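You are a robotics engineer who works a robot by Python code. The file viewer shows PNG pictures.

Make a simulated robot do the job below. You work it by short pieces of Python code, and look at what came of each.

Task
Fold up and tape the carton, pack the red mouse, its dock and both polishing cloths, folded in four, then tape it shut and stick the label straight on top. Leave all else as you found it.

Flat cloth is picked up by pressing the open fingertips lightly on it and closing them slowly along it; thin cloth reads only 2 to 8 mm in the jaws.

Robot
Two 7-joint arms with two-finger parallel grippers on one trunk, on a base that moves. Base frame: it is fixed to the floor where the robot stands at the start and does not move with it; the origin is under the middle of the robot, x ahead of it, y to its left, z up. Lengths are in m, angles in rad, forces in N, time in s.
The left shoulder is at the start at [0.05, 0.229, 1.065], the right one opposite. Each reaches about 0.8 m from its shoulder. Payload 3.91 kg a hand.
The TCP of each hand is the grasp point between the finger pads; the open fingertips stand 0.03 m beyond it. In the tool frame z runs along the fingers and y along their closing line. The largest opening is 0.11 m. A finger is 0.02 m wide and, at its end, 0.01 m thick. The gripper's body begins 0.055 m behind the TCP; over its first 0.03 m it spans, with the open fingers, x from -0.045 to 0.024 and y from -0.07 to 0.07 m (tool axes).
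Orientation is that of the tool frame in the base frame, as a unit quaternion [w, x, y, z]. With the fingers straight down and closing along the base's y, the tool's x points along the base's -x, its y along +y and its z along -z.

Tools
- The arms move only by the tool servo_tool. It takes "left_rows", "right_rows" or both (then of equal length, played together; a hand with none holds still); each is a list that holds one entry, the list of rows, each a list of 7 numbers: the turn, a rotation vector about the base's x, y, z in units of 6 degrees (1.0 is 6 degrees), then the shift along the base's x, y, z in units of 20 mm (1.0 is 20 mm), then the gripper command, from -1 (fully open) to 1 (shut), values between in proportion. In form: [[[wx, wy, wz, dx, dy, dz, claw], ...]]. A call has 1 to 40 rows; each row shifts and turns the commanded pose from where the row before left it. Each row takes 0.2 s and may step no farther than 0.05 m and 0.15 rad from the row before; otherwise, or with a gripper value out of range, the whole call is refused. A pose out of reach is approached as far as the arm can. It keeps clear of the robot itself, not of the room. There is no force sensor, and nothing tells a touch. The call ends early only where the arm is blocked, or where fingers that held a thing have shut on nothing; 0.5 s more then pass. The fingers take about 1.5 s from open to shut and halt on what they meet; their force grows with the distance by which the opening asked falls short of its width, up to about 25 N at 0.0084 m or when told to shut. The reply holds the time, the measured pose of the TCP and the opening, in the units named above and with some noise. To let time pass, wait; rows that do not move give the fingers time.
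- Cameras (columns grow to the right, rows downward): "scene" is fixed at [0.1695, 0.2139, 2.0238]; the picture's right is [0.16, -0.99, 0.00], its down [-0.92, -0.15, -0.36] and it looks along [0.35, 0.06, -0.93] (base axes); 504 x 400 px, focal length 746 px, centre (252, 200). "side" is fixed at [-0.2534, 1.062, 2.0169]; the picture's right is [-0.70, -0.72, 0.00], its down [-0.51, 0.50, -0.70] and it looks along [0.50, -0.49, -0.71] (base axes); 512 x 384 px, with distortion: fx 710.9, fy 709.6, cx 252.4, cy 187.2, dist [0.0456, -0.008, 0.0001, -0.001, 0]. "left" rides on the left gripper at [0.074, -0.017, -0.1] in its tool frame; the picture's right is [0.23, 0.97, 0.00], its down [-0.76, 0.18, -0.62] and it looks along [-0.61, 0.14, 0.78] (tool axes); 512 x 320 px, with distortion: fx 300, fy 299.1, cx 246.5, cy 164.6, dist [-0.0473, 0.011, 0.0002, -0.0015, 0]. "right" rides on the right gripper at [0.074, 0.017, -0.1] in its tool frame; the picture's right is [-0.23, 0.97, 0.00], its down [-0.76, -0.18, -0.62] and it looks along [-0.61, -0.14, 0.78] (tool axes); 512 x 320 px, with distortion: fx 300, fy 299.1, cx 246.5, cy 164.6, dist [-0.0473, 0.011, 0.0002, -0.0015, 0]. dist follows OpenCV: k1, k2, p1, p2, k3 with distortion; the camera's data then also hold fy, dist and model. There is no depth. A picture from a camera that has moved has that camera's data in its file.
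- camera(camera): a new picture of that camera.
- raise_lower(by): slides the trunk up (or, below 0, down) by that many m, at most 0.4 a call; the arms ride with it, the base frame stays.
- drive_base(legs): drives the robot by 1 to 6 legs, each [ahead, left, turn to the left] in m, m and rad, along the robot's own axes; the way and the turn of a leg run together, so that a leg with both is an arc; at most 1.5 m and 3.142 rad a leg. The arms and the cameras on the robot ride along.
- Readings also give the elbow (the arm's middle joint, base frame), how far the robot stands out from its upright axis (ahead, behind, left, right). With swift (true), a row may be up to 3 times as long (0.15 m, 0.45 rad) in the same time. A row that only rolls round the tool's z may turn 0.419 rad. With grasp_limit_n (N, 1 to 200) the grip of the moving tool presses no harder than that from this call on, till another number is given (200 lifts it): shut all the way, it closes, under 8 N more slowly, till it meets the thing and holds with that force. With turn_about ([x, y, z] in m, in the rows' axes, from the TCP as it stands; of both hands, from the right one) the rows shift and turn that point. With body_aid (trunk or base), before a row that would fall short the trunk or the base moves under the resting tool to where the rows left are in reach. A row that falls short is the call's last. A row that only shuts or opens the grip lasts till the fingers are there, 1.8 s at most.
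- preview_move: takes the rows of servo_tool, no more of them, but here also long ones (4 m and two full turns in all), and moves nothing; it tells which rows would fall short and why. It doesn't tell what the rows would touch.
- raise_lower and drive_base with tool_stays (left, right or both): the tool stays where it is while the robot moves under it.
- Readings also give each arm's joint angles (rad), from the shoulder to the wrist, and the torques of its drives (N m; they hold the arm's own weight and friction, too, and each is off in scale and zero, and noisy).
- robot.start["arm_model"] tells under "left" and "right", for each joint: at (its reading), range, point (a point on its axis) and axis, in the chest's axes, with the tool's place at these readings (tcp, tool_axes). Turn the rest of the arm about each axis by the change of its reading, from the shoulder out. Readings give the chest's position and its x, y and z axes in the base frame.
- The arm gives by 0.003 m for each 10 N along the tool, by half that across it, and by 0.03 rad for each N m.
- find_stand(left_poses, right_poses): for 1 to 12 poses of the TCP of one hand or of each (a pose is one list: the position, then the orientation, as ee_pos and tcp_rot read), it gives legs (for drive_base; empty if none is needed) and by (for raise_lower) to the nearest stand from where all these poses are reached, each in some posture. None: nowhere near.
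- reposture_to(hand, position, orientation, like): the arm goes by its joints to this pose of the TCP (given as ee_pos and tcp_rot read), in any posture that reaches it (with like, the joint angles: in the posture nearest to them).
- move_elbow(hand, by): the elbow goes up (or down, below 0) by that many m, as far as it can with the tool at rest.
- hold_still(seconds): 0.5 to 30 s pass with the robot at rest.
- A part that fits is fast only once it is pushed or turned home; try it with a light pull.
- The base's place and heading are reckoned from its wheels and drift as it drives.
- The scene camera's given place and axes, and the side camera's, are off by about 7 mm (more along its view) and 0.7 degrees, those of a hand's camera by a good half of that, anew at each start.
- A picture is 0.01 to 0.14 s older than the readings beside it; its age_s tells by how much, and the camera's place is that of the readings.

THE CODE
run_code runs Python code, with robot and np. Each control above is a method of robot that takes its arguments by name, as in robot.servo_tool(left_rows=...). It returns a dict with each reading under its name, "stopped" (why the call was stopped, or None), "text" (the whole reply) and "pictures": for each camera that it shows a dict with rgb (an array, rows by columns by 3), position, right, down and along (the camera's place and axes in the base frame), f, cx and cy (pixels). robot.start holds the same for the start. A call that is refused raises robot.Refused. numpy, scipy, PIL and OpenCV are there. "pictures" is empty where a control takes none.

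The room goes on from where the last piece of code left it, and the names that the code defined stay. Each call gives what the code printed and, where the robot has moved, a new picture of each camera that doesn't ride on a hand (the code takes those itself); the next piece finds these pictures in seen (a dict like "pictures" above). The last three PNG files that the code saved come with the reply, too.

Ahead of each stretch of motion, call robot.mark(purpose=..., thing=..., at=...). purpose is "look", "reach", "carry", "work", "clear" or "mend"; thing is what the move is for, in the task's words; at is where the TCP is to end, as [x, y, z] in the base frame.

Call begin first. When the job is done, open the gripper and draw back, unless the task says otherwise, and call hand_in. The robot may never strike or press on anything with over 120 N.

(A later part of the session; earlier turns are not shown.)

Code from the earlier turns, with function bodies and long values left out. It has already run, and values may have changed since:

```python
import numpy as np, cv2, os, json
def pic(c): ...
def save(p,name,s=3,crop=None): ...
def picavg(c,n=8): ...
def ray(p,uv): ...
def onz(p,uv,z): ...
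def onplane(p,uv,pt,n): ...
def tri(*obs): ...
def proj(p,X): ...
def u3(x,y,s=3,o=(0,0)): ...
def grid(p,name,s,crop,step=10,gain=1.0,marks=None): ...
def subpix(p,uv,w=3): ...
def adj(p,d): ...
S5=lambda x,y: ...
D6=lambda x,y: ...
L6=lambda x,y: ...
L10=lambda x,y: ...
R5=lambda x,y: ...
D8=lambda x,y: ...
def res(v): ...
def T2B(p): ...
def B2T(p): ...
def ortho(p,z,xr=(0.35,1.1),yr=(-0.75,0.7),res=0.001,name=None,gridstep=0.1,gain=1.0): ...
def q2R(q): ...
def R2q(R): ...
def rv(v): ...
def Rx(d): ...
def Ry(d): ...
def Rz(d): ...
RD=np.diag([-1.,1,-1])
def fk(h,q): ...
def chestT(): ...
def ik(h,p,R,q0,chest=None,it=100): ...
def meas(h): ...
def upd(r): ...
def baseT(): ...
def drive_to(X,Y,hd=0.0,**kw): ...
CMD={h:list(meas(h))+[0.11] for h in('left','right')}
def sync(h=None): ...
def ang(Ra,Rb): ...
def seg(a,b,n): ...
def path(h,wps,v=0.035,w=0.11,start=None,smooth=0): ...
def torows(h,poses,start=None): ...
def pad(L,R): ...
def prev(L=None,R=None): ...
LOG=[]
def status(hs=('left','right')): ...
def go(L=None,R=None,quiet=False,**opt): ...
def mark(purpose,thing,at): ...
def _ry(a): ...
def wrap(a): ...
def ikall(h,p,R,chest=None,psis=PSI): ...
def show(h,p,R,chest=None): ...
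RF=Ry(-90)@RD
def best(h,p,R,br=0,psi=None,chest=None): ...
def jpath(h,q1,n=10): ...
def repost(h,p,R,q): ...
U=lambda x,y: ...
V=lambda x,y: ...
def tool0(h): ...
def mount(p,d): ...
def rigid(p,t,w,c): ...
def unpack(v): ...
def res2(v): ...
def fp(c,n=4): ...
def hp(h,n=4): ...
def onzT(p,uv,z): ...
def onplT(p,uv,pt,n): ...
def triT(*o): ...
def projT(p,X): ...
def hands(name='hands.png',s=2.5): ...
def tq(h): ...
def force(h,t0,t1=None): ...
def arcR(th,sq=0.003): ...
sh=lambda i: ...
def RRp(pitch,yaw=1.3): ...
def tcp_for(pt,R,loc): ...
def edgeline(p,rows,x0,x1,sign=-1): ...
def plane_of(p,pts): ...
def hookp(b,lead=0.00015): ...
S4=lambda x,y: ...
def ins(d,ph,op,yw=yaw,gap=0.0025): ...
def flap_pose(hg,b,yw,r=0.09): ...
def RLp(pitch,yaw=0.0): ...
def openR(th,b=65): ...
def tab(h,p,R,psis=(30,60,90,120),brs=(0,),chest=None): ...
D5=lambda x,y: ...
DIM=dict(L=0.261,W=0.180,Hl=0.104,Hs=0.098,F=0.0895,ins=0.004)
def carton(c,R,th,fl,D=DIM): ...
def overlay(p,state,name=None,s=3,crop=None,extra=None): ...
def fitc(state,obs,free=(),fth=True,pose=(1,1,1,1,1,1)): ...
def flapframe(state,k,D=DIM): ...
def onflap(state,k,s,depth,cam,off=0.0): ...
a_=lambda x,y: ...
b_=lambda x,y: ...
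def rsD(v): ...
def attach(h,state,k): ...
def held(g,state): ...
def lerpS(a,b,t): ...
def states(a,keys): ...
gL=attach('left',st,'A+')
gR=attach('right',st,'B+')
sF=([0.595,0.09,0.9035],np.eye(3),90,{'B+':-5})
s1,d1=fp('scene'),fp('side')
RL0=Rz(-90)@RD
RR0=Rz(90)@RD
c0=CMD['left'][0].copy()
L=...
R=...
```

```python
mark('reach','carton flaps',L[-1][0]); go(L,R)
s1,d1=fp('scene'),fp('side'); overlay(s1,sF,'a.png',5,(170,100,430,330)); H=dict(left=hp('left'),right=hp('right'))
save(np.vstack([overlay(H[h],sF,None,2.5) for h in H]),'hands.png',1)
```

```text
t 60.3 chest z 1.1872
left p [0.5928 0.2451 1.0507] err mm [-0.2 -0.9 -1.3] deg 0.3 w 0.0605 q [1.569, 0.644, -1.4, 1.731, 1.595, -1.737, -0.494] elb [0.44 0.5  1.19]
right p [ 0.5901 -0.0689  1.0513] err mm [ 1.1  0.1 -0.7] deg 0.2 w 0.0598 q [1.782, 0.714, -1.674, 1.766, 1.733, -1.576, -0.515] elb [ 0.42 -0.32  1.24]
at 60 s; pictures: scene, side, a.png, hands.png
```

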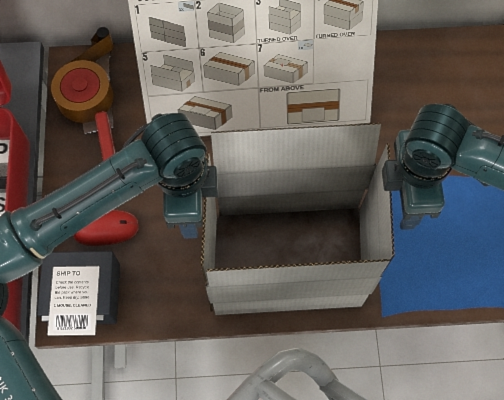

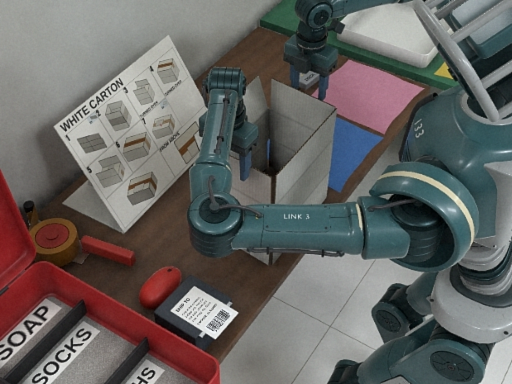

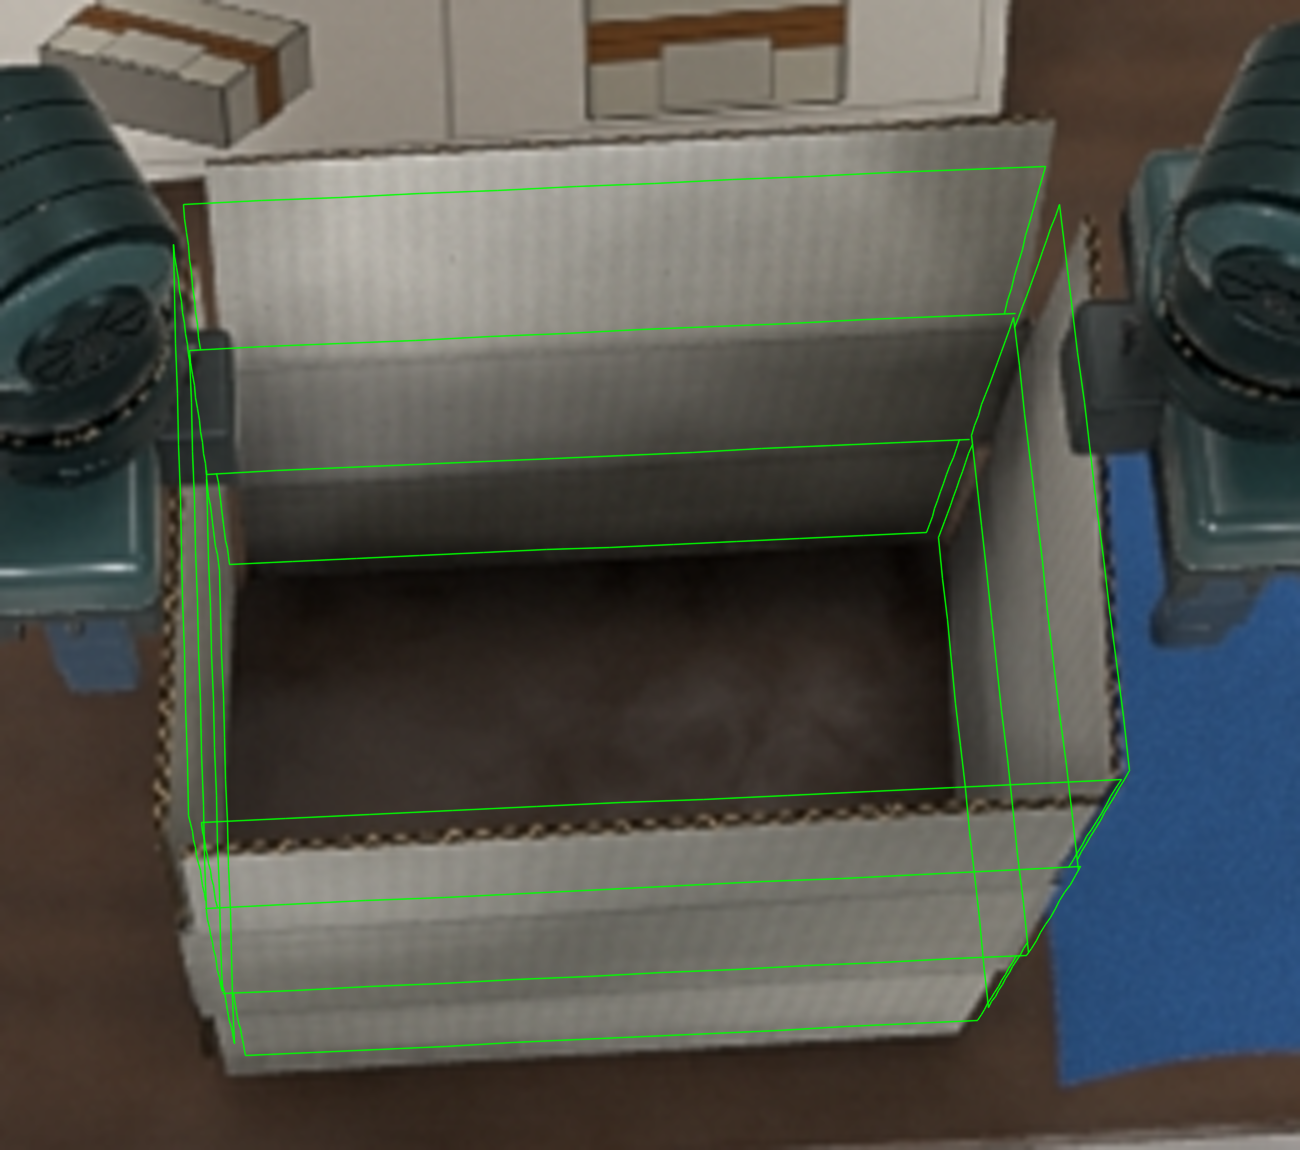

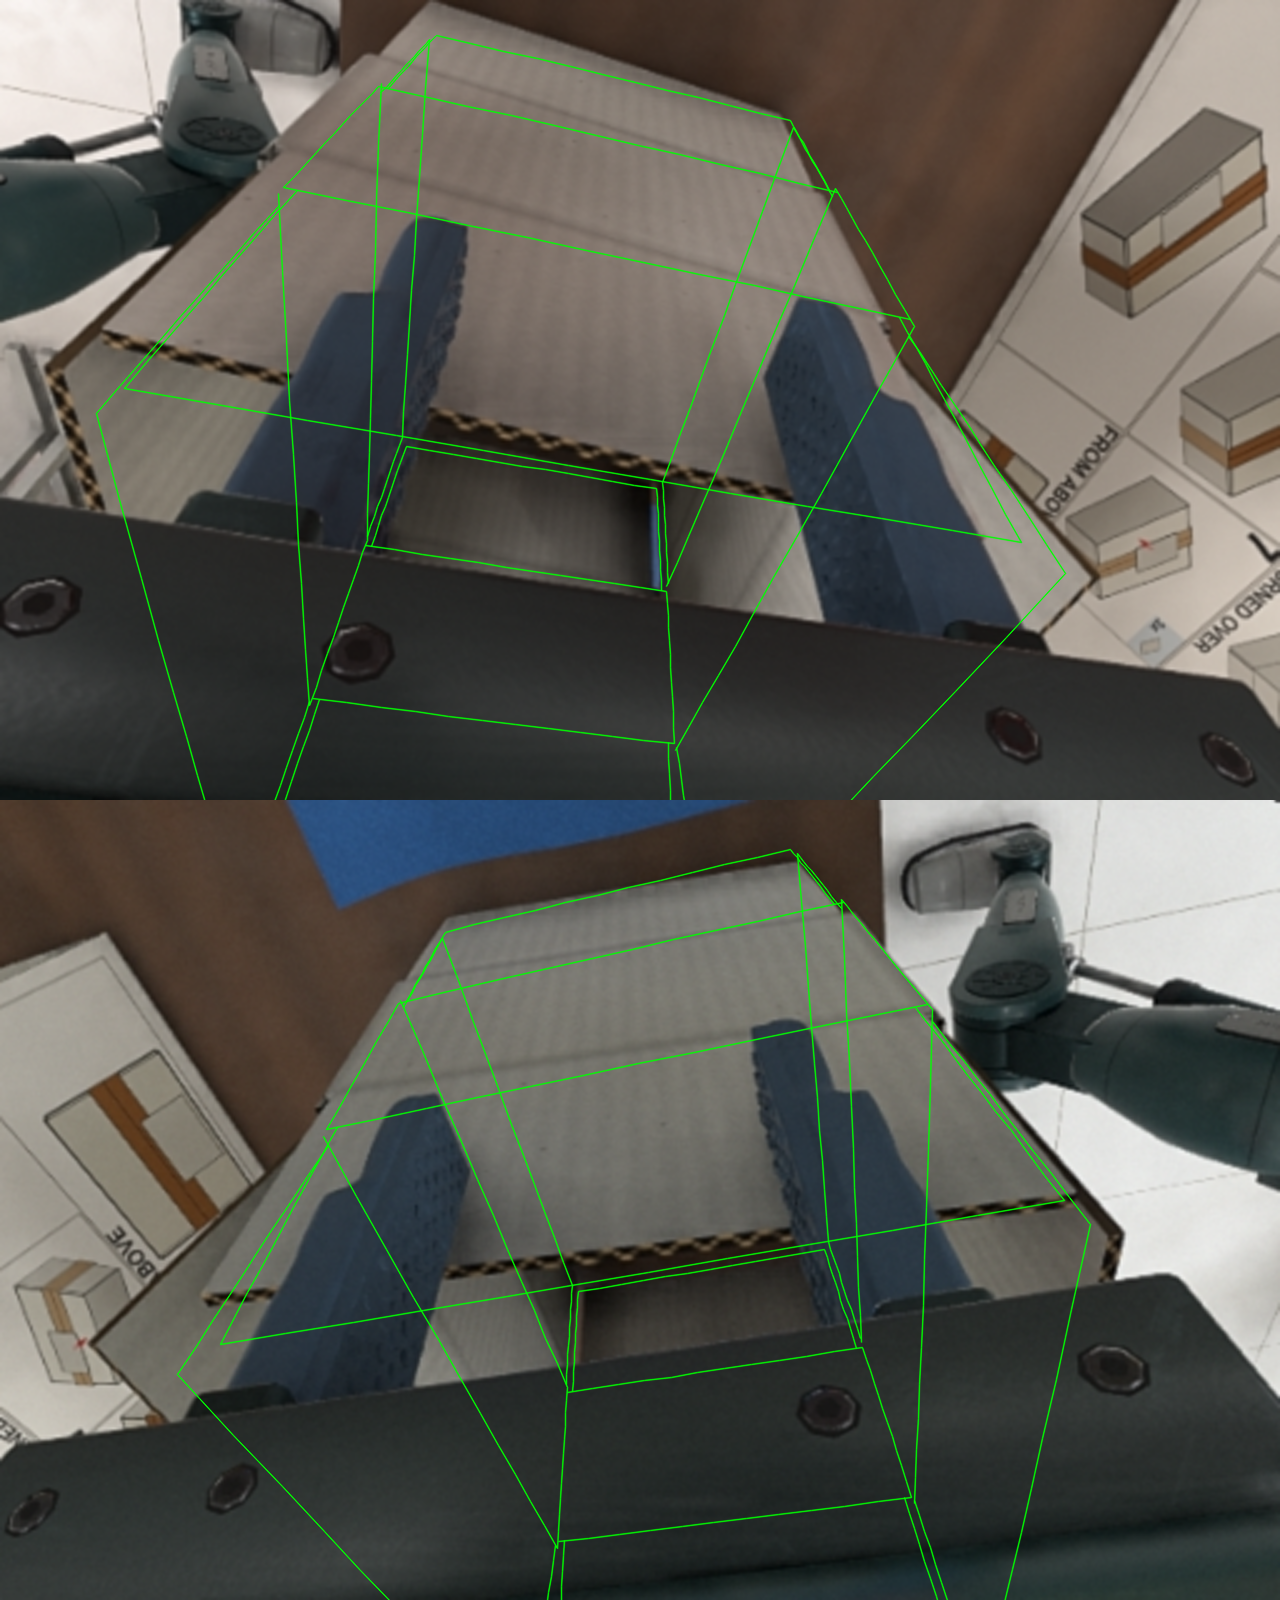

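```python
a_=lambda x,y:u3(x,y,5,(170,100))
obs=[(s1,'B+At',a_(207,163)),(s1,'B+Dt',a_(1054,119)),(s1,'D+Bt',a_(1090,220)),(s1,'C+At',a_(183,855)),(s1,'C+Dt',a_(1104,799)),(s1,'C-At',a_(226,1075)),(s1,'C-Dt',a_(960,1034)),(s1,'A+Ct',a_(160,833)),
(H['left'],'A+Ct',U(104,337)),(H['left'],'C+At',U(54,368)),(H['left'],'B+At',U(1098,576)),(H['left'],'A-Ct',U(432,2)),(H['left'],'A-Bt',U(790,118)),
(H['right'],'D+Bt',V(204,1299)),(H['right'],'B+Dt',V(92,1343)),(H['right'],'C+Dt',V(1117,1236)),(H['right'],'D+Ct',V(1075,1200)),(H['right'],'D-Bt',V(447,917)),(H['right'],'D-Ct',V(797,862))]
st=fitc(sF,obs,free=('A+','B+','C+','D+'))
```

```text
c [0.5918 0.0897 0.9014] rot [-0.1  0.1  0.1] th 85.6 {'B+': np.float64(-19.4), 'A+': np.float64(-1.5), 'C+': np.float64(-2.6), 'D+': np.float64(-2.9)} res [1.2 0.6 1.5 1.5 1.6 1.6 0.9 1.2 0.4 1.2 2.  6.4 7.2 1.8 3.5 1.3 1.2 0.9 1.1]
at 60 s; pictures: none, as the robot has not moved
```

```python
def push_short(c,s,b,r=0.072,Rb=np.eye(3),op=0.085,top=1):
    t=np.radians(b); rr=r if b<=90 else r-0.02
    y=s*(DIM['L']/2-rr*np.sin(t)+0.002*np.cos(t)+(0.01 if b<=90 else -0.01)); z=DIM['Hs']/2+rr*np.cos(t)+0.002*np.sin(t)+0.03
    return (np.array(c)+Rb@[0,y,z],Rb@(RL0 if s>0 else RR0),op,1)
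cB=np.array([0.592,0.0897,0.9014])
bs=[-7,-3,2,8,16,26,37,48,59,70,81,90,99,108,116,122,124]
L=path('left',[push_short(cB,1,b) for b in bs]); R=path('right',[push_short(cB,-1,b) for b in bs])
T0={h:tq(h) for h in('left','right')}
prev(L,R)
mark('work','carton flaps',L[-1][0]); go(L[:9],R[:9])
for h in T0: print(force(h,T0[h]))
s1=fp('scene'); overlay(s1,(cB,np.eye(3),90,{'A+':59,'D+':59,'B+':-19}),'a.png',4,(170,100,430,330));
H=dict(left=hp('left'),right=hp('right'))
save(np.vstack([overlay(H[h],(cB,np.eye(3),90,{'A+':59,'D+':59,'B+':-19}),None,2) for h in H]),'hands.png',1)
```

```text
every row is in reach
t 62.6 chest z 1.185
left p [0.5918 0.1703 1.0207] err mm [-0.2  0.6  1.8] deg 0.3 w 0.0853 q [1.543, 0.44, -1.456, 1.653, 1.548, -1.676, -0.37] elb [0.47 0.44 1.18]
right p [0.5925 0.0098 1.0202] err mm [0.5 0.1 1.3] deg 0.5 w 0.0848 q [1.728, 0.489, -1.698, 1.677, 1.703, -1.51, -0.38] elb [ 0.46 -0.26  1.23]
[-0.9508  5.0367  4.6302]
[-0.5759 -3.0336  3.5056]
at 63 s; pictures: scene, side, a.png, hands.png
```

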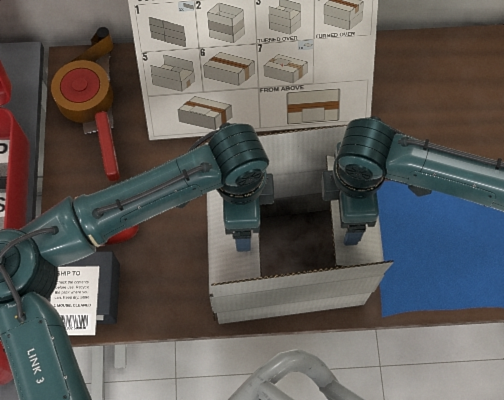

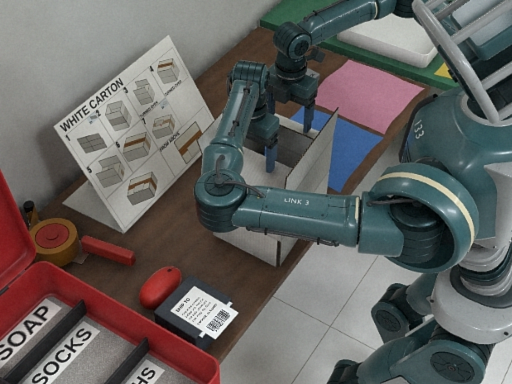

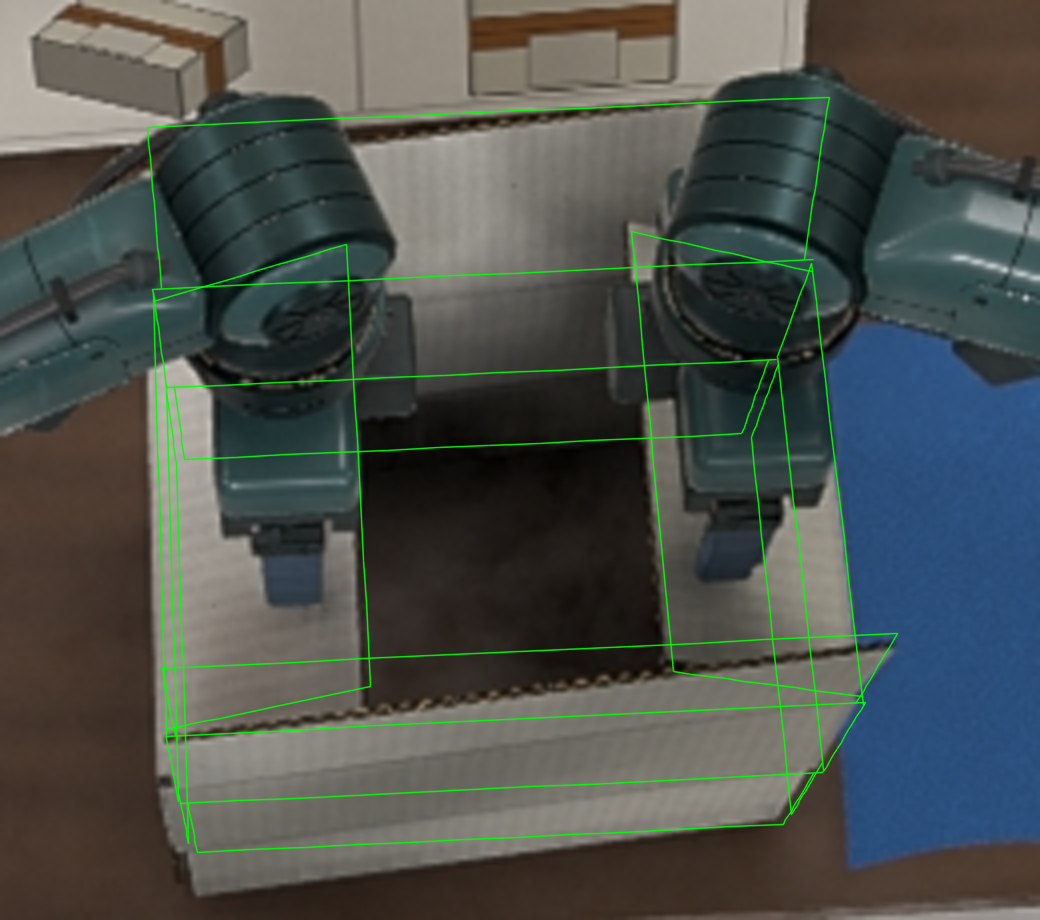

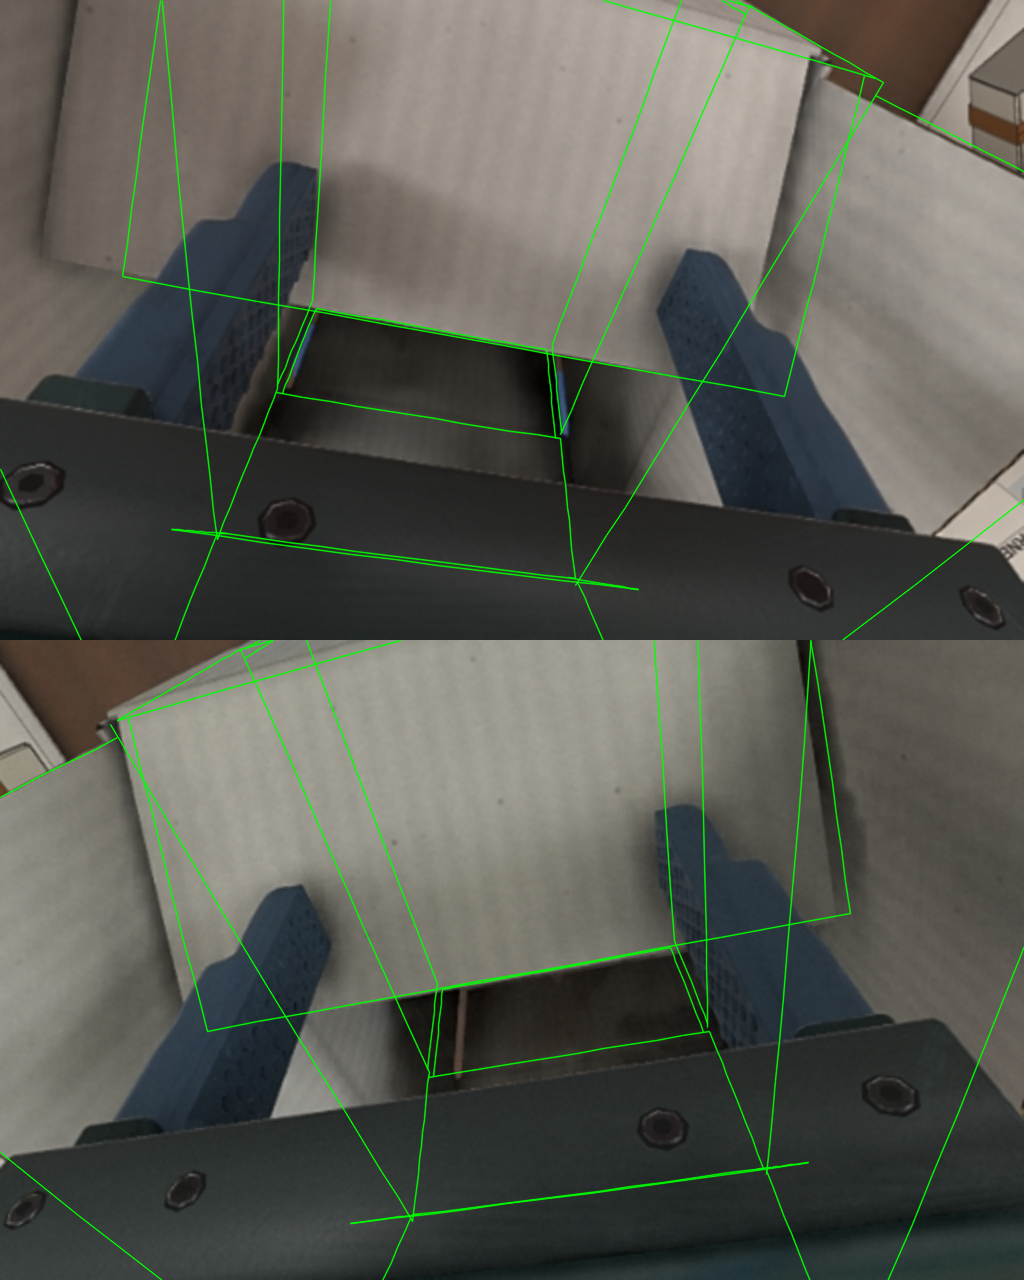

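```python
U2=lambda x,y:u3(x,y,2); V2=lambda x,y:u3(x,y-640,2); a_=lambda x,y:u3(x,y,4,(170,100))
obs=[(s1,'C+At',a_(165,740)),(s1,'C+Dt',a_(893,645)),(s1,'C-At',a_(193,895)),(s1,'C-Dt',a_(783,820)),(s1,'D+Bt',a_(628,223)),
(H['left'],'A+Ct',U2(42,257)),(H['left'],'A+Bh',U2(811,52)),(H['right'],'D+Bh',V2(116,717)),(H['right'],'D+Ct',V2(837,913)),(H['left'],'B+Ah',U2(826,77))]
st=fitc((cB,np.eye(3),86,{'A+':59,'D+':59,'B+':-19,'C+':-3}),obs,free=('A+','C+','D+'),pose=(1,1,0,0,0,1))
```

```text
c [0.5855 0.0906 0.9014] rot [0.  0.  4.3] th 85.8 {'A+': np.float64(56.7), 'D+': np.float64(58.6), 'B+': -19, 'C+': np.float64(-5.4)} res [1.  1.2 1.9 1.3 0.  2.3 2.1 4.  3.  1.6]
at 63 s; pictures: none, as the robot has not moved
```

```python
dl=np.array([0.017,0,0]); dr=np.array([-0.004,0,0])
L=path('left',[push_short(cB+dl*t,1,b) for t,b in((0.3,61),(0.7,64),(1,68),(1,74))]); R=path('right',[push_short(cB+dr*t,-1,b) for t,b in((0.3,61),(0.7,64),(1,68),(1,74))])
go(L,R)
for h in T0: print(force(h,T0[h]))
sx=(cB+[-0.001,0,0],np.eye(3),90,{'A+':74,'D+':74,'B+':-19,'C+':-3})
s1=fp('scene'); overlay(s1,sx,'a.png',4,(170,100,430,330));
H=dict(left=hp('left'),right=hp('right'))
save(np.vstack([overlay(H[h],sx,None,2) for h in H]),'hands.png',1)
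```

```text
t 63.7 chest z 1.185
left p [0.6082 0.1611 1.0031] err mm [-0.8 -0.6  1.2] deg 0.3 w 0.0851 q [1.517, 0.396, -1.473, 1.567, 1.515, -1.646, -0.412] elb [0.47 0.43 1.17]
right p [0.5888 0.0185 1.0033] err mm [0.8 0.8 1.4] deg 0.3 w 0.0848 q [1.698, 0.469, -1.709, 1.684, 1.674, -1.48, -0.354] elb [ 0.46 -0.25  1.22]
[-1.8215  1.8062  3.0607]
[ 1.3719 -1.5121  3.684 ]
at 64 s; pictures: scene, side, a.png, hands.png
```

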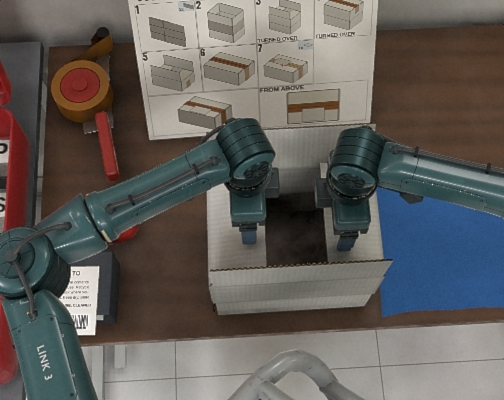

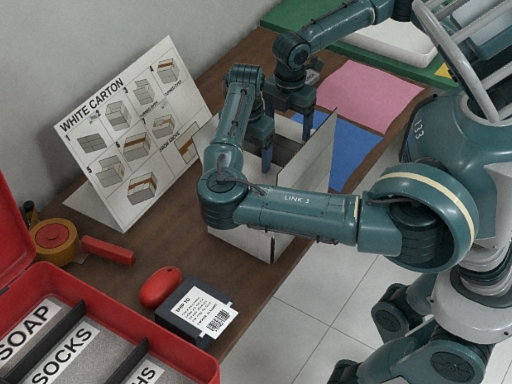

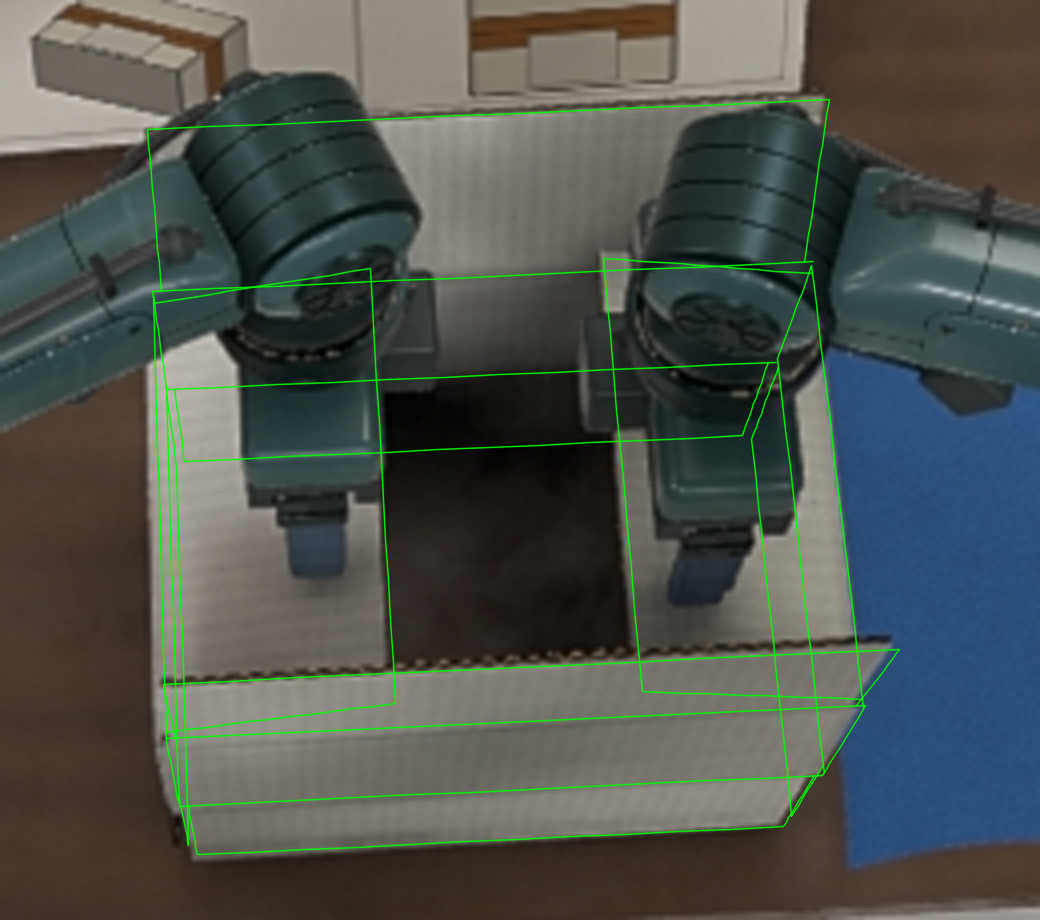

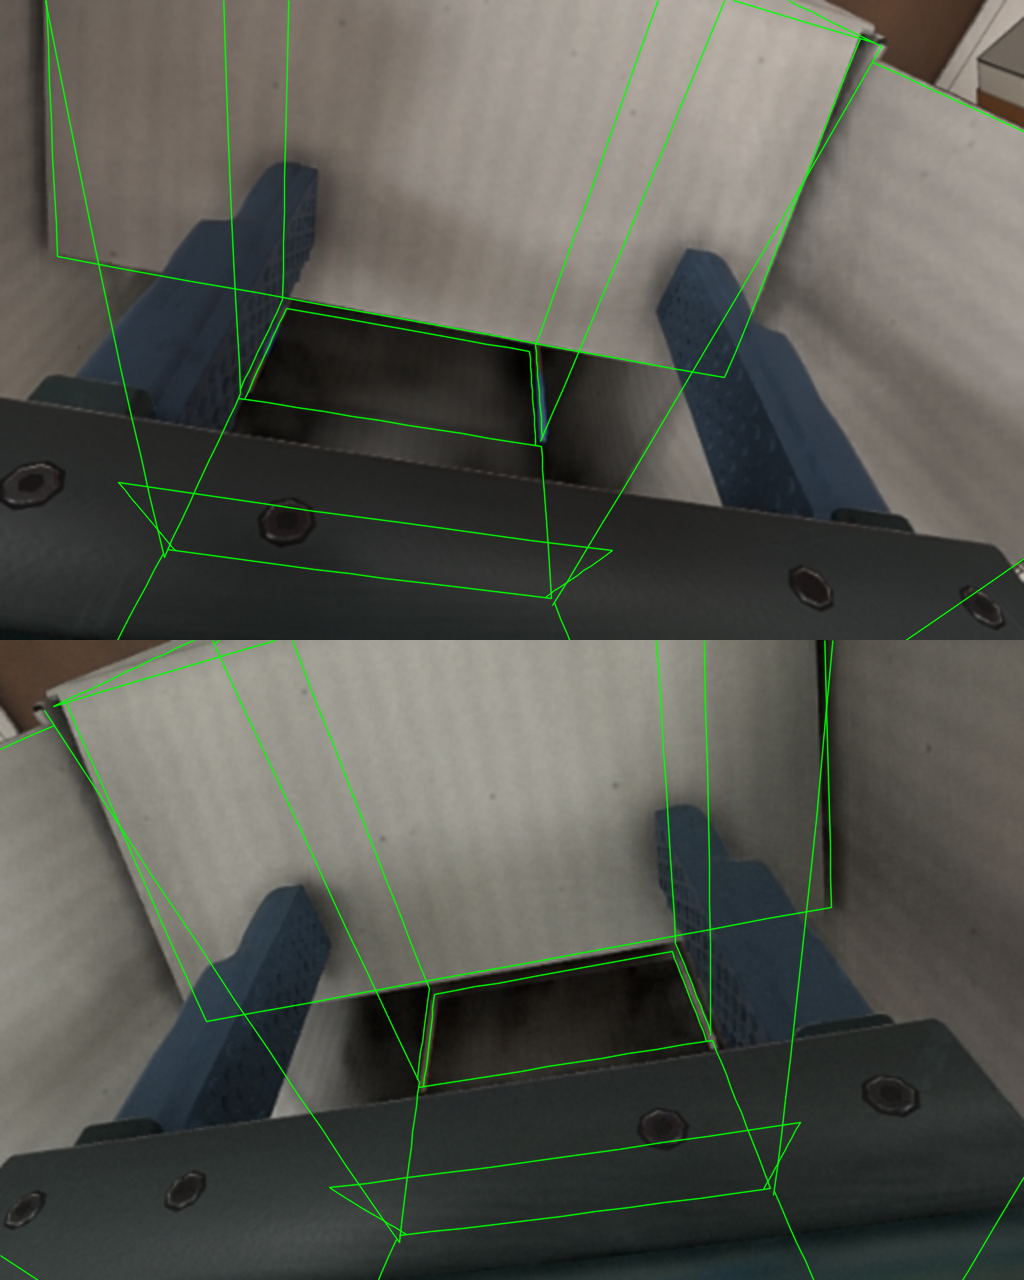

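```python
bs=[82,90,99,108,116,122,125]
L=path('left',[push_short(cB+dl,1,b) for b in bs]); R=path('right',[push_short(cB+dr,-1,b) for b in bs])
mark('work','carton flaps',L[-1][0]); go(L,R)
for h in T0: print(force(h,T0[h]))
sx=(cB+[-0.001,0,0],np.eye(3),90,{'A+':125,'D+':125,'B+':-19,'C+':-3})
H=dict(left=hp('left'),right=hp('right'))
save(np.vstack([overlay(H[h],sx,None,2) for h in H]),'a.png',1)
bs=[116,104,92,80]
L=path('left',[push_short(cB+dl,1,b) for b in bs]); R=path('right',[push_short(cB+dr,-1,b) for b in bs])
L+=path('left',[(L[-1][0]+[0,0,0.025],None,0.07,1)],start=L[-1]); R+=path('right',[(R[-1][0]+[0,0,0.025],None,0.07,1)],start=R[-1])
mark('clear','carton flaps',L[-1][0]); go(L,R)
sx=(cB+[-0.001,0,0],np.eye(3),90,{'A+':90,'D+':90,'B+':-19,'C+':-3})
H=dict(left=hp('left'),right=hp('right'))
save(np.vstack([overlay(H[h],sx,None,2.5) for h in H]),'hands.png',1)
```

```text
t 65.5 chest z 1.1855
left p [0.6083 0.1637 0.9533] err mm [-0.7 -3.   1.3] deg 0.4 w 0.0855 q [1.445, 0.403, -1.532, 1.56, 1.454, -1.553, -0.428] elb [0.47 0.43 1.15]
right p [0.5884 0.0153 0.9537] err mm [0.4 2.6 1.7] deg 0.3 w 0.0848 q [1.621, 0.473, -1.768, 1.682, 1.599, -1.389, -0.356] elb [ 0.47 -0.25  1.2 ]
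[ 0.5768 -3.6541  0.8762]
[0.4437 3.4158 3.5668]
t 67.0 chest z 1.185
left p [0.6086 0.1595 1.0196] err mm [-0.4 -0.3 -0. ] deg 0.1 w 0.0695 q [1.546, 0.386, -1.459, 1.555, 1.545, -1.674, -0.408] elb [0.47 0.42 1.18]
right p [0.5884 0.0199 1.0203] err mm [0.4 0.3 0.7] deg 0.2 w 0.0697 q [1.737, 0.464, -1.703, 1.681, 1.712, -1.499, -0.36] elb [ 0.46 -0.25  1.23]
at 67 s; pictures: scene, side, a.png, hands.png
```

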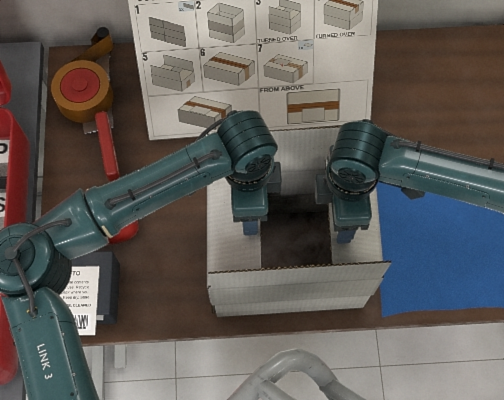

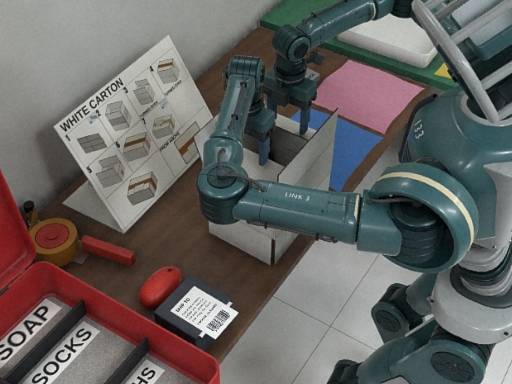

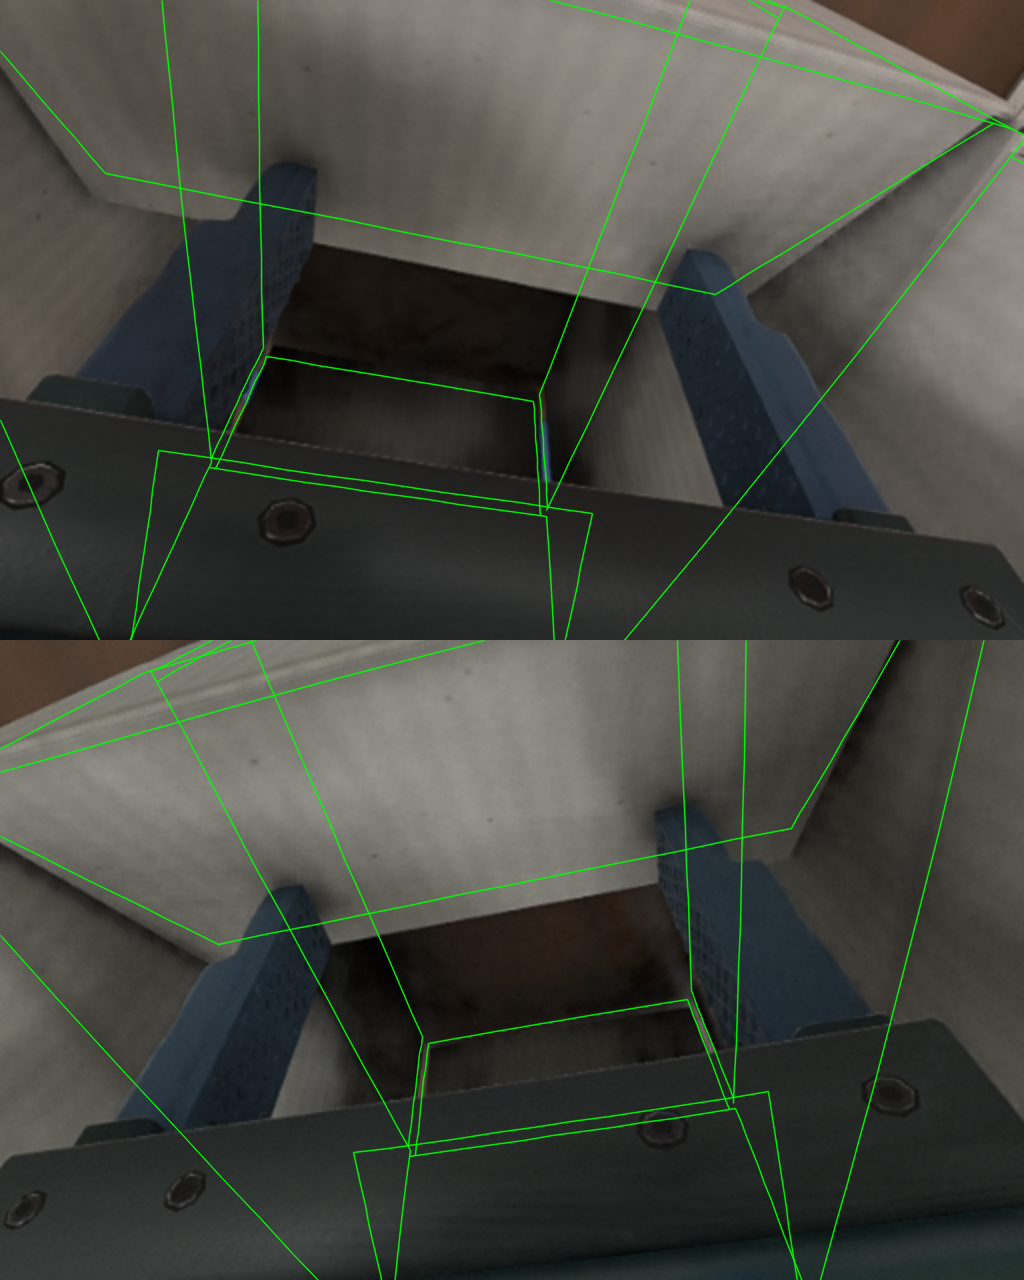

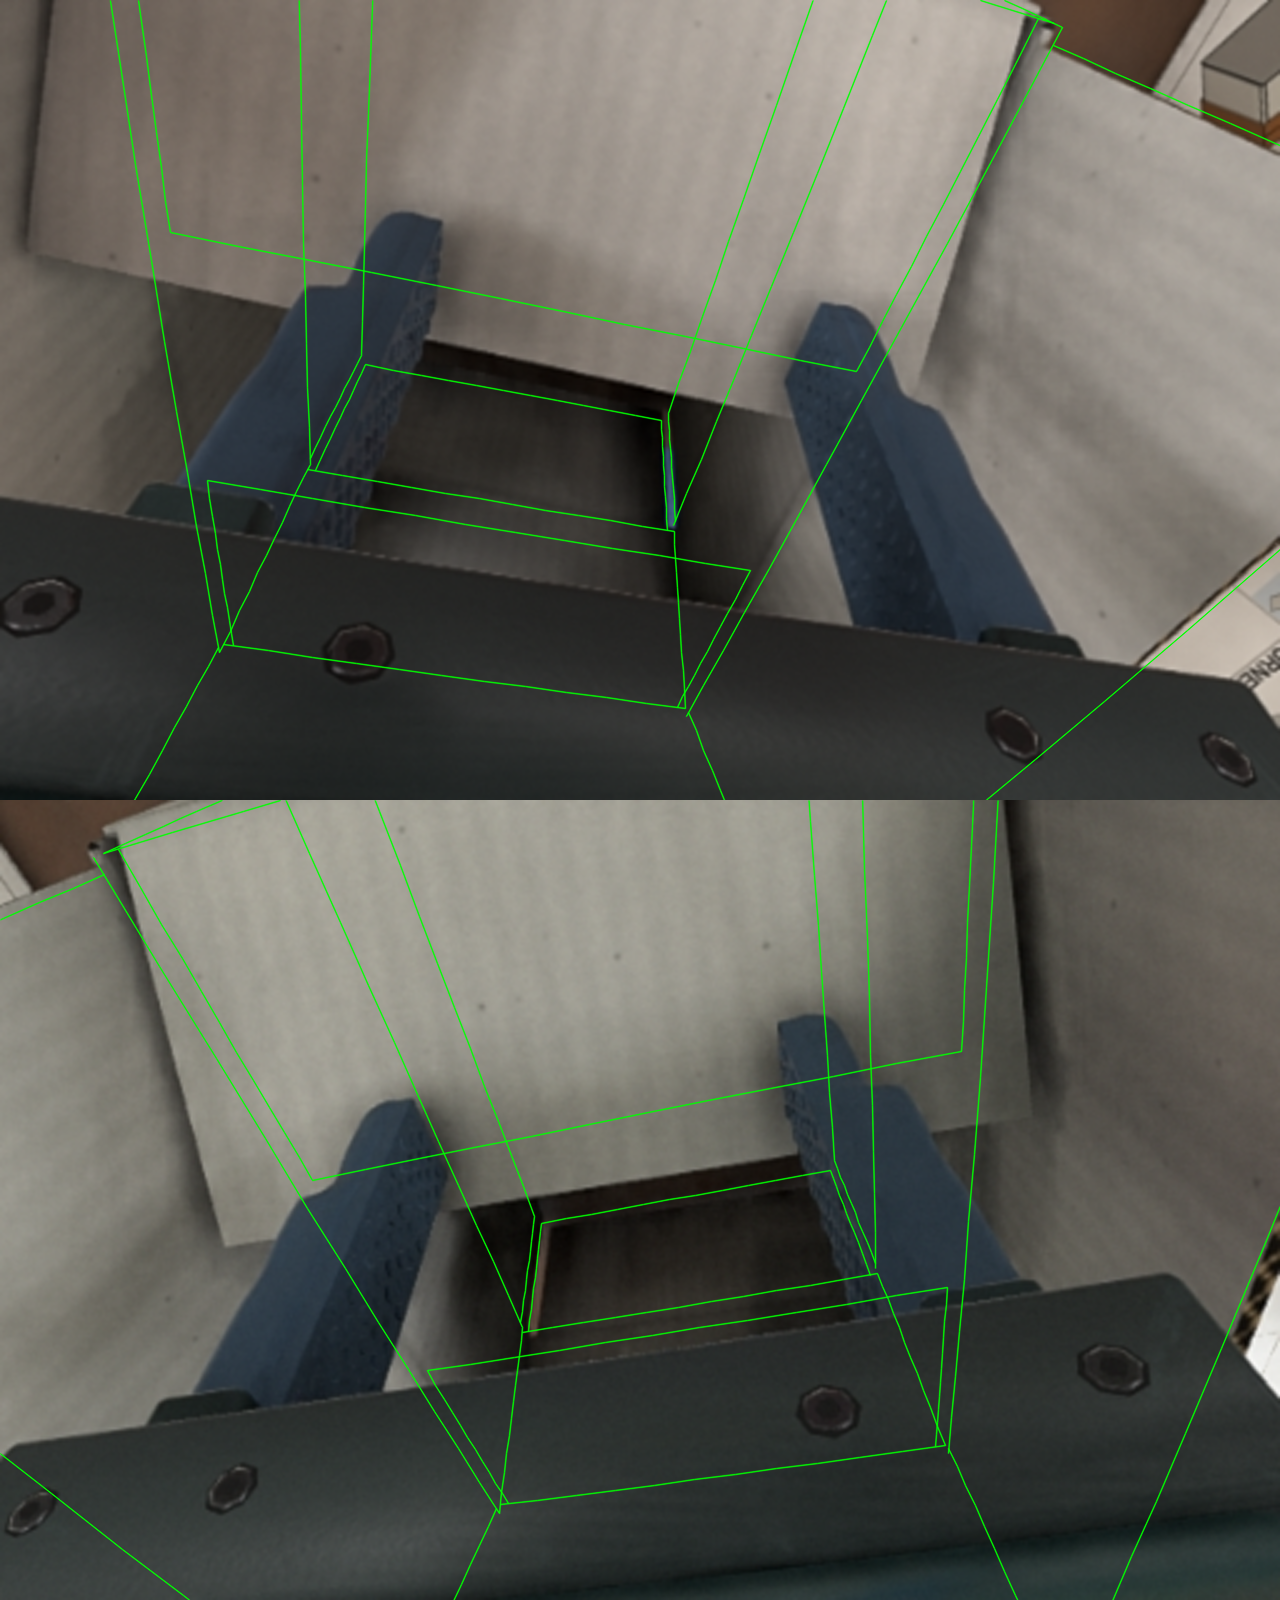

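```python
obs=[(H['left'],'A+Ct',U(28,251)),(H['left'],'A+Bh',U(1028,10)),(H['left'],'B+Ah',U(1048,45)),(H['right'],'D+Bt',V(225,1247)),(H['right'],'D+Ct',V(1031,1116)),(H['right'],'D+Bh',V(113,845))]
s1=fp('scene'); save(s1,'a.png',5,(170,100,430,330))
st=fitc(sx,obs+[(s1,'C-At',(216,316.5)),(s1,'C-Dt',(363,309.5)),(s1,'C+At',(207.5,272.5)),(s1,'C+Dt',(390.5,262.5))],free=('A+','D+','C+'),pose=(1,1,0,0,0,1))
for h in T0: print(force(h,T0[h]))
for l in LOG[-4:]: print(l['time'])
```

```text
c [0.5899 0.0917 0.9014] rot [0.  0.  0.3] th 88.2 {'A+': np.float64(61.9), 'D+': np.float64(61.9), 'B+': -19, 'C+': np.float64(-3.4)} res [1.1 2.6 2.1 2.  1.2 2.1 2.3 3.1 0.5 0.8]
[-0.9441  0.1995 -0.6573]
[-0.5857  0.4369  0.7492]
62.6
63.7
65.5
67.0
at 67 s; pictures: a.png
```

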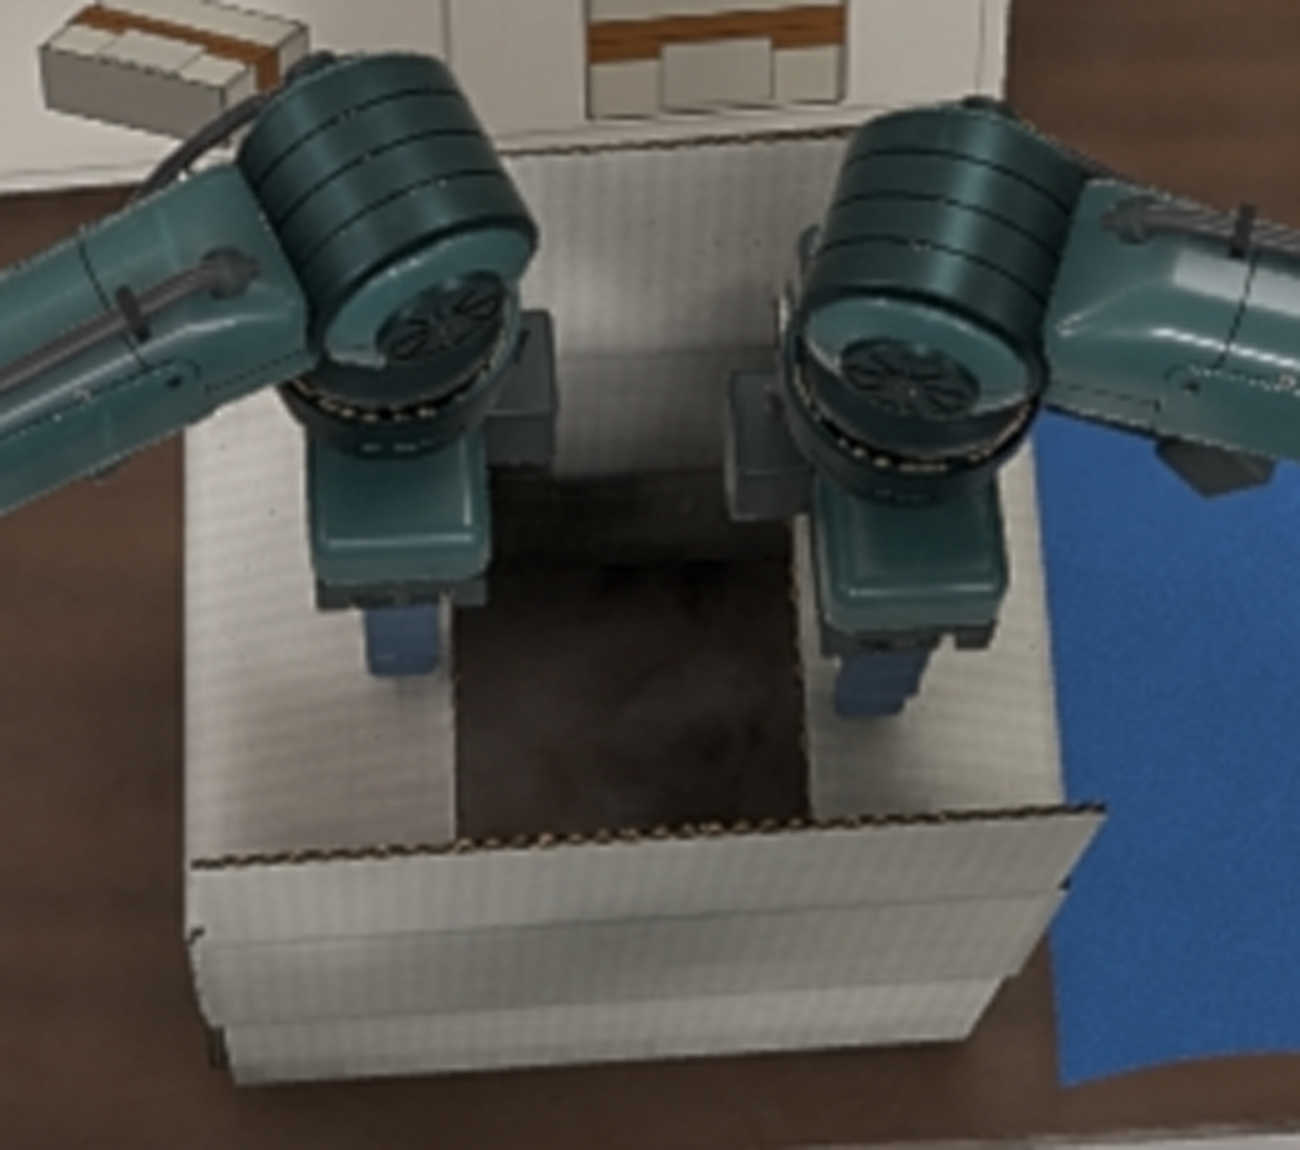

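```python
cB=np.array([0.590,0.0917,0.9014]); ZL=cB[2]+DIM['Hl']/2; ZS=cB[2]+DIM['Hs']/2
RAW=Rz(-179.9)@RD
def RFp(pitch,yaw=0): return Rz(yaw)@Ry(pitch)@RF
RH2=RFp(22,0)
def push_near(b,Y,R,r=0.072,c=None,clear=0.0):
    c=cB if c is None else c
    t=np.radians(b); e=np.array([np.sin(t),0,np.cos(t)]); n=np.array([-np.cos(t),0,np.sin(t)])
    pt=np.array([c[0]-DIM['W']/2,Y,c[2]+DIM['Hl']/2])+r*e+(0.002+clear)*n
    lo=np.array([0.01,0,0.03]); up=np.array([-0.01,0,0.03])
    p=pt-R@lo; p=p+n*max(0,-(n@(R@(up-lo))))
    return p
preN=push_near(-3,0.10,RH2,clear=0.02)
Rw=[([0.585,0.012,1.085],None,0.06,2),([0.53,-0.01,1.115],Rz(62)@Ry(0)@RD,0.06,4),([0.46,0.03,1.10],Rz(25)@Ry(-35)@RD,0.06,6),([0.44,0.08,1.06],RFp(30,5),0.06,4),(preN,RH2,0.06,2)]
Rw[1]=([0.53,-0.01,1.115],Ry(-12)@Rz(65)@RD,0.06,4); Rw[2]=([0.46,0.03,1.10],Ry(-42)@Rz(28)@RD,0.06,6)
R=path('right',Rw,smooth=1)
L=path('left',[([0.612,0.16,1.045],Rz(-97)@RD,0.07,2),([0.62,0.14,1.05],Rz(-135)@RD,0.10,6),([0.625,cB[1],1.045],RAW,0.11,7),([0.625,cB[1],1.032],RAW,0.11,3)])
print(preN,max(ang(R[i][1],R[i+1][1]) for i in range(len(R)-1)))
prev(L,R); tab('right',preN,RH2)
```

```text
[0.441  0.1    1.0447] 0.13759236623806284
right hand would fall short: row 13, 14, 15, 17, 18 (row 13: joint 4 at its end (1 is at the shoulder); short by 0.006 m and 0.052 rad; no clear posture reaches the last pose from here; it does with the base -0.071 m ahead and 0.071 to the left; it does with the tool turned by [-0.209, 0.332, -0.349] rad about the base axes; with body_aid the robot looks for a place from which the rows are in reach)
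   right psi 30.0 br 0 [ 0.26 -0.05 -1.29  2.4  -0.96 -1.9   0.69] m 0.11 [ 0.27 -0.1   0.89]
   right psi 60.0 br 0 [ 0.74  0.03 -1.5   2.4  -0.59 -2.25  1.1 ] m -0.24 [ 0.39 -0.12  0.96]
   right psi 90.0 br 0 [ 1.22  0.01 -1.72  2.4   0.04 -2.39  1.75] m -0.38 [ 0.47 -0.12  1.07]
   right psi 120.0 br 0 [ 1.68 -0.1  -1.91  2.4   0.65 -2.22  2.38] m -0.21 [ 0.49 -0.08  1.21]
at 67 s; pictures: scene, side
```

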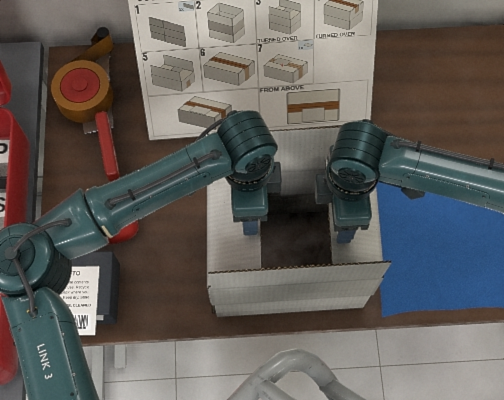

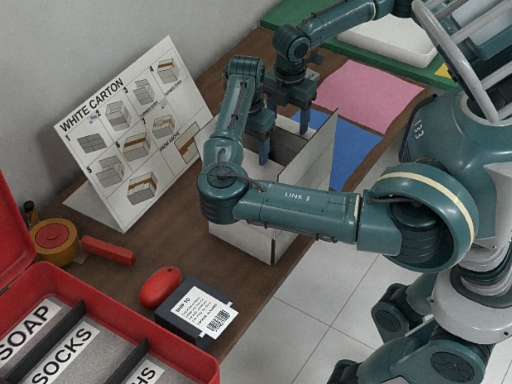

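```python
for nm,p,R_ in[('pre70',push_near(-3,0.09,RFp(72),clear=0.02),RFp(72)),('mid',push_near(45,0.09,RFp(52)),RFp(52)),('end',push_near(90,0.09,RFp(35)),RFp(35)),
   ('hold',tcp_for([0.598,0.16,0.956],RFp(25,25),[0.01,0,0.03]),RFp(25,25)),('hold near',tcp_for([0.545,0.16,0.956],RFp(25,35),[0.01,0,0.03]),RFp(25,35))]:
    print(nm,p); tab('right',p,R_,(30,60,90))
```

```text
pre70 [0.4545 0.09   1.0553]
   right psi 30.0 br 0 [ 0.69 -0.26 -0.76  2.19  0.16 -2.63  0.94] m -0.62 [ 0.38 -0.04  0.97]
   right psi 60.0 br 0 [ 1.04  0.04 -0.98  2.19  0.95 -2.37  1.61] m -0.36 [ 0.45 -0.13  1.04]
   right psi 90.0 br 0 [ 1.46  0.24 -1.29  2.19  1.31 -1.94  1.85] m 0.06 [ 0.49 -0.19  1.16]
mid [0.5364 0.09   1.0377]
   right psi 30.0 br 0 [ 0.6  -0.14 -0.79  2.14 -0.18 -2.2   0.68] m -0.19 [ 0.36 -0.07  0.94]
   right psi 60.0 br 0 [ 0.96  0.13 -1.05  2.14  0.38 -2.15  1.25] m -0.14 [ 0.44 -0.16  1.02]
   right psi 90.0 br 0 [ 1.39  0.29 -1.41  2.14  0.81 -1.88  1.67] m 0.13 [ 0.48 -0.2   1.13]
end [0.5524 0.09   0.9813]
   right psi 30.0 br 0 [ 0.37  0.02 -0.93  2.15 -0.46 -1.74  0.76] m 0.27 [ 0.3  -0.12  0.9 ]
   right psi 60.0 br 0 [ 0.77  0.23 -1.24  2.15 -0.11 -1.87  1.22] m 0.13 [ 0.4  -0.19  0.97]
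   right psi 90.0 br 0 [ 1.23  0.3  -1.63  2.15  0.27 -1.84  1.71] m 0.17 [ 0.47 -0.2   1.08]
hold [0.5772 0.1503 0.9777]
   right psi 30.0 br 0 [ 0.34  0.08 -0.88  2.08 -0.23 -1.23  0.54] m 0.44 [ 0.3  -0.14  0.9 ]
   right psi 60.0 br 0 [ 0.73  0.3  -1.24  2.08 -0.12 -1.31  1.01] m 0.44 [ 0.39 -0.21  0.96]
   right psi 90.0 br 0 [ 1.19  0.36 -1.67  2.08  0.02 -1.33  1.48] m 0.44 [ 0.46 -0.22  1.07]
hold near [0.5262 0.1468 0.9777]
   right psi 30.0 br 0 [ 0.24  0.17 -0.89  2.24 -0.1  -1.19  0.42] m 0.27 [ 0.27 -0.17  0.89]
   right psi 60.0 br 0 [ 0.67  0.4  -1.25  2.24 -0.07 -1.23  0.93] m 0.27 [ 0.37 -0.24  0.96]
   right psi 90.0 br 0 [ 1.17  0.44 -1.71  2.24 -0.02 -1.25  1.43] m 0.27 [ 0.45 -0.25  1.07]
at 67 s; pictures: none, as the robot has not moved
```

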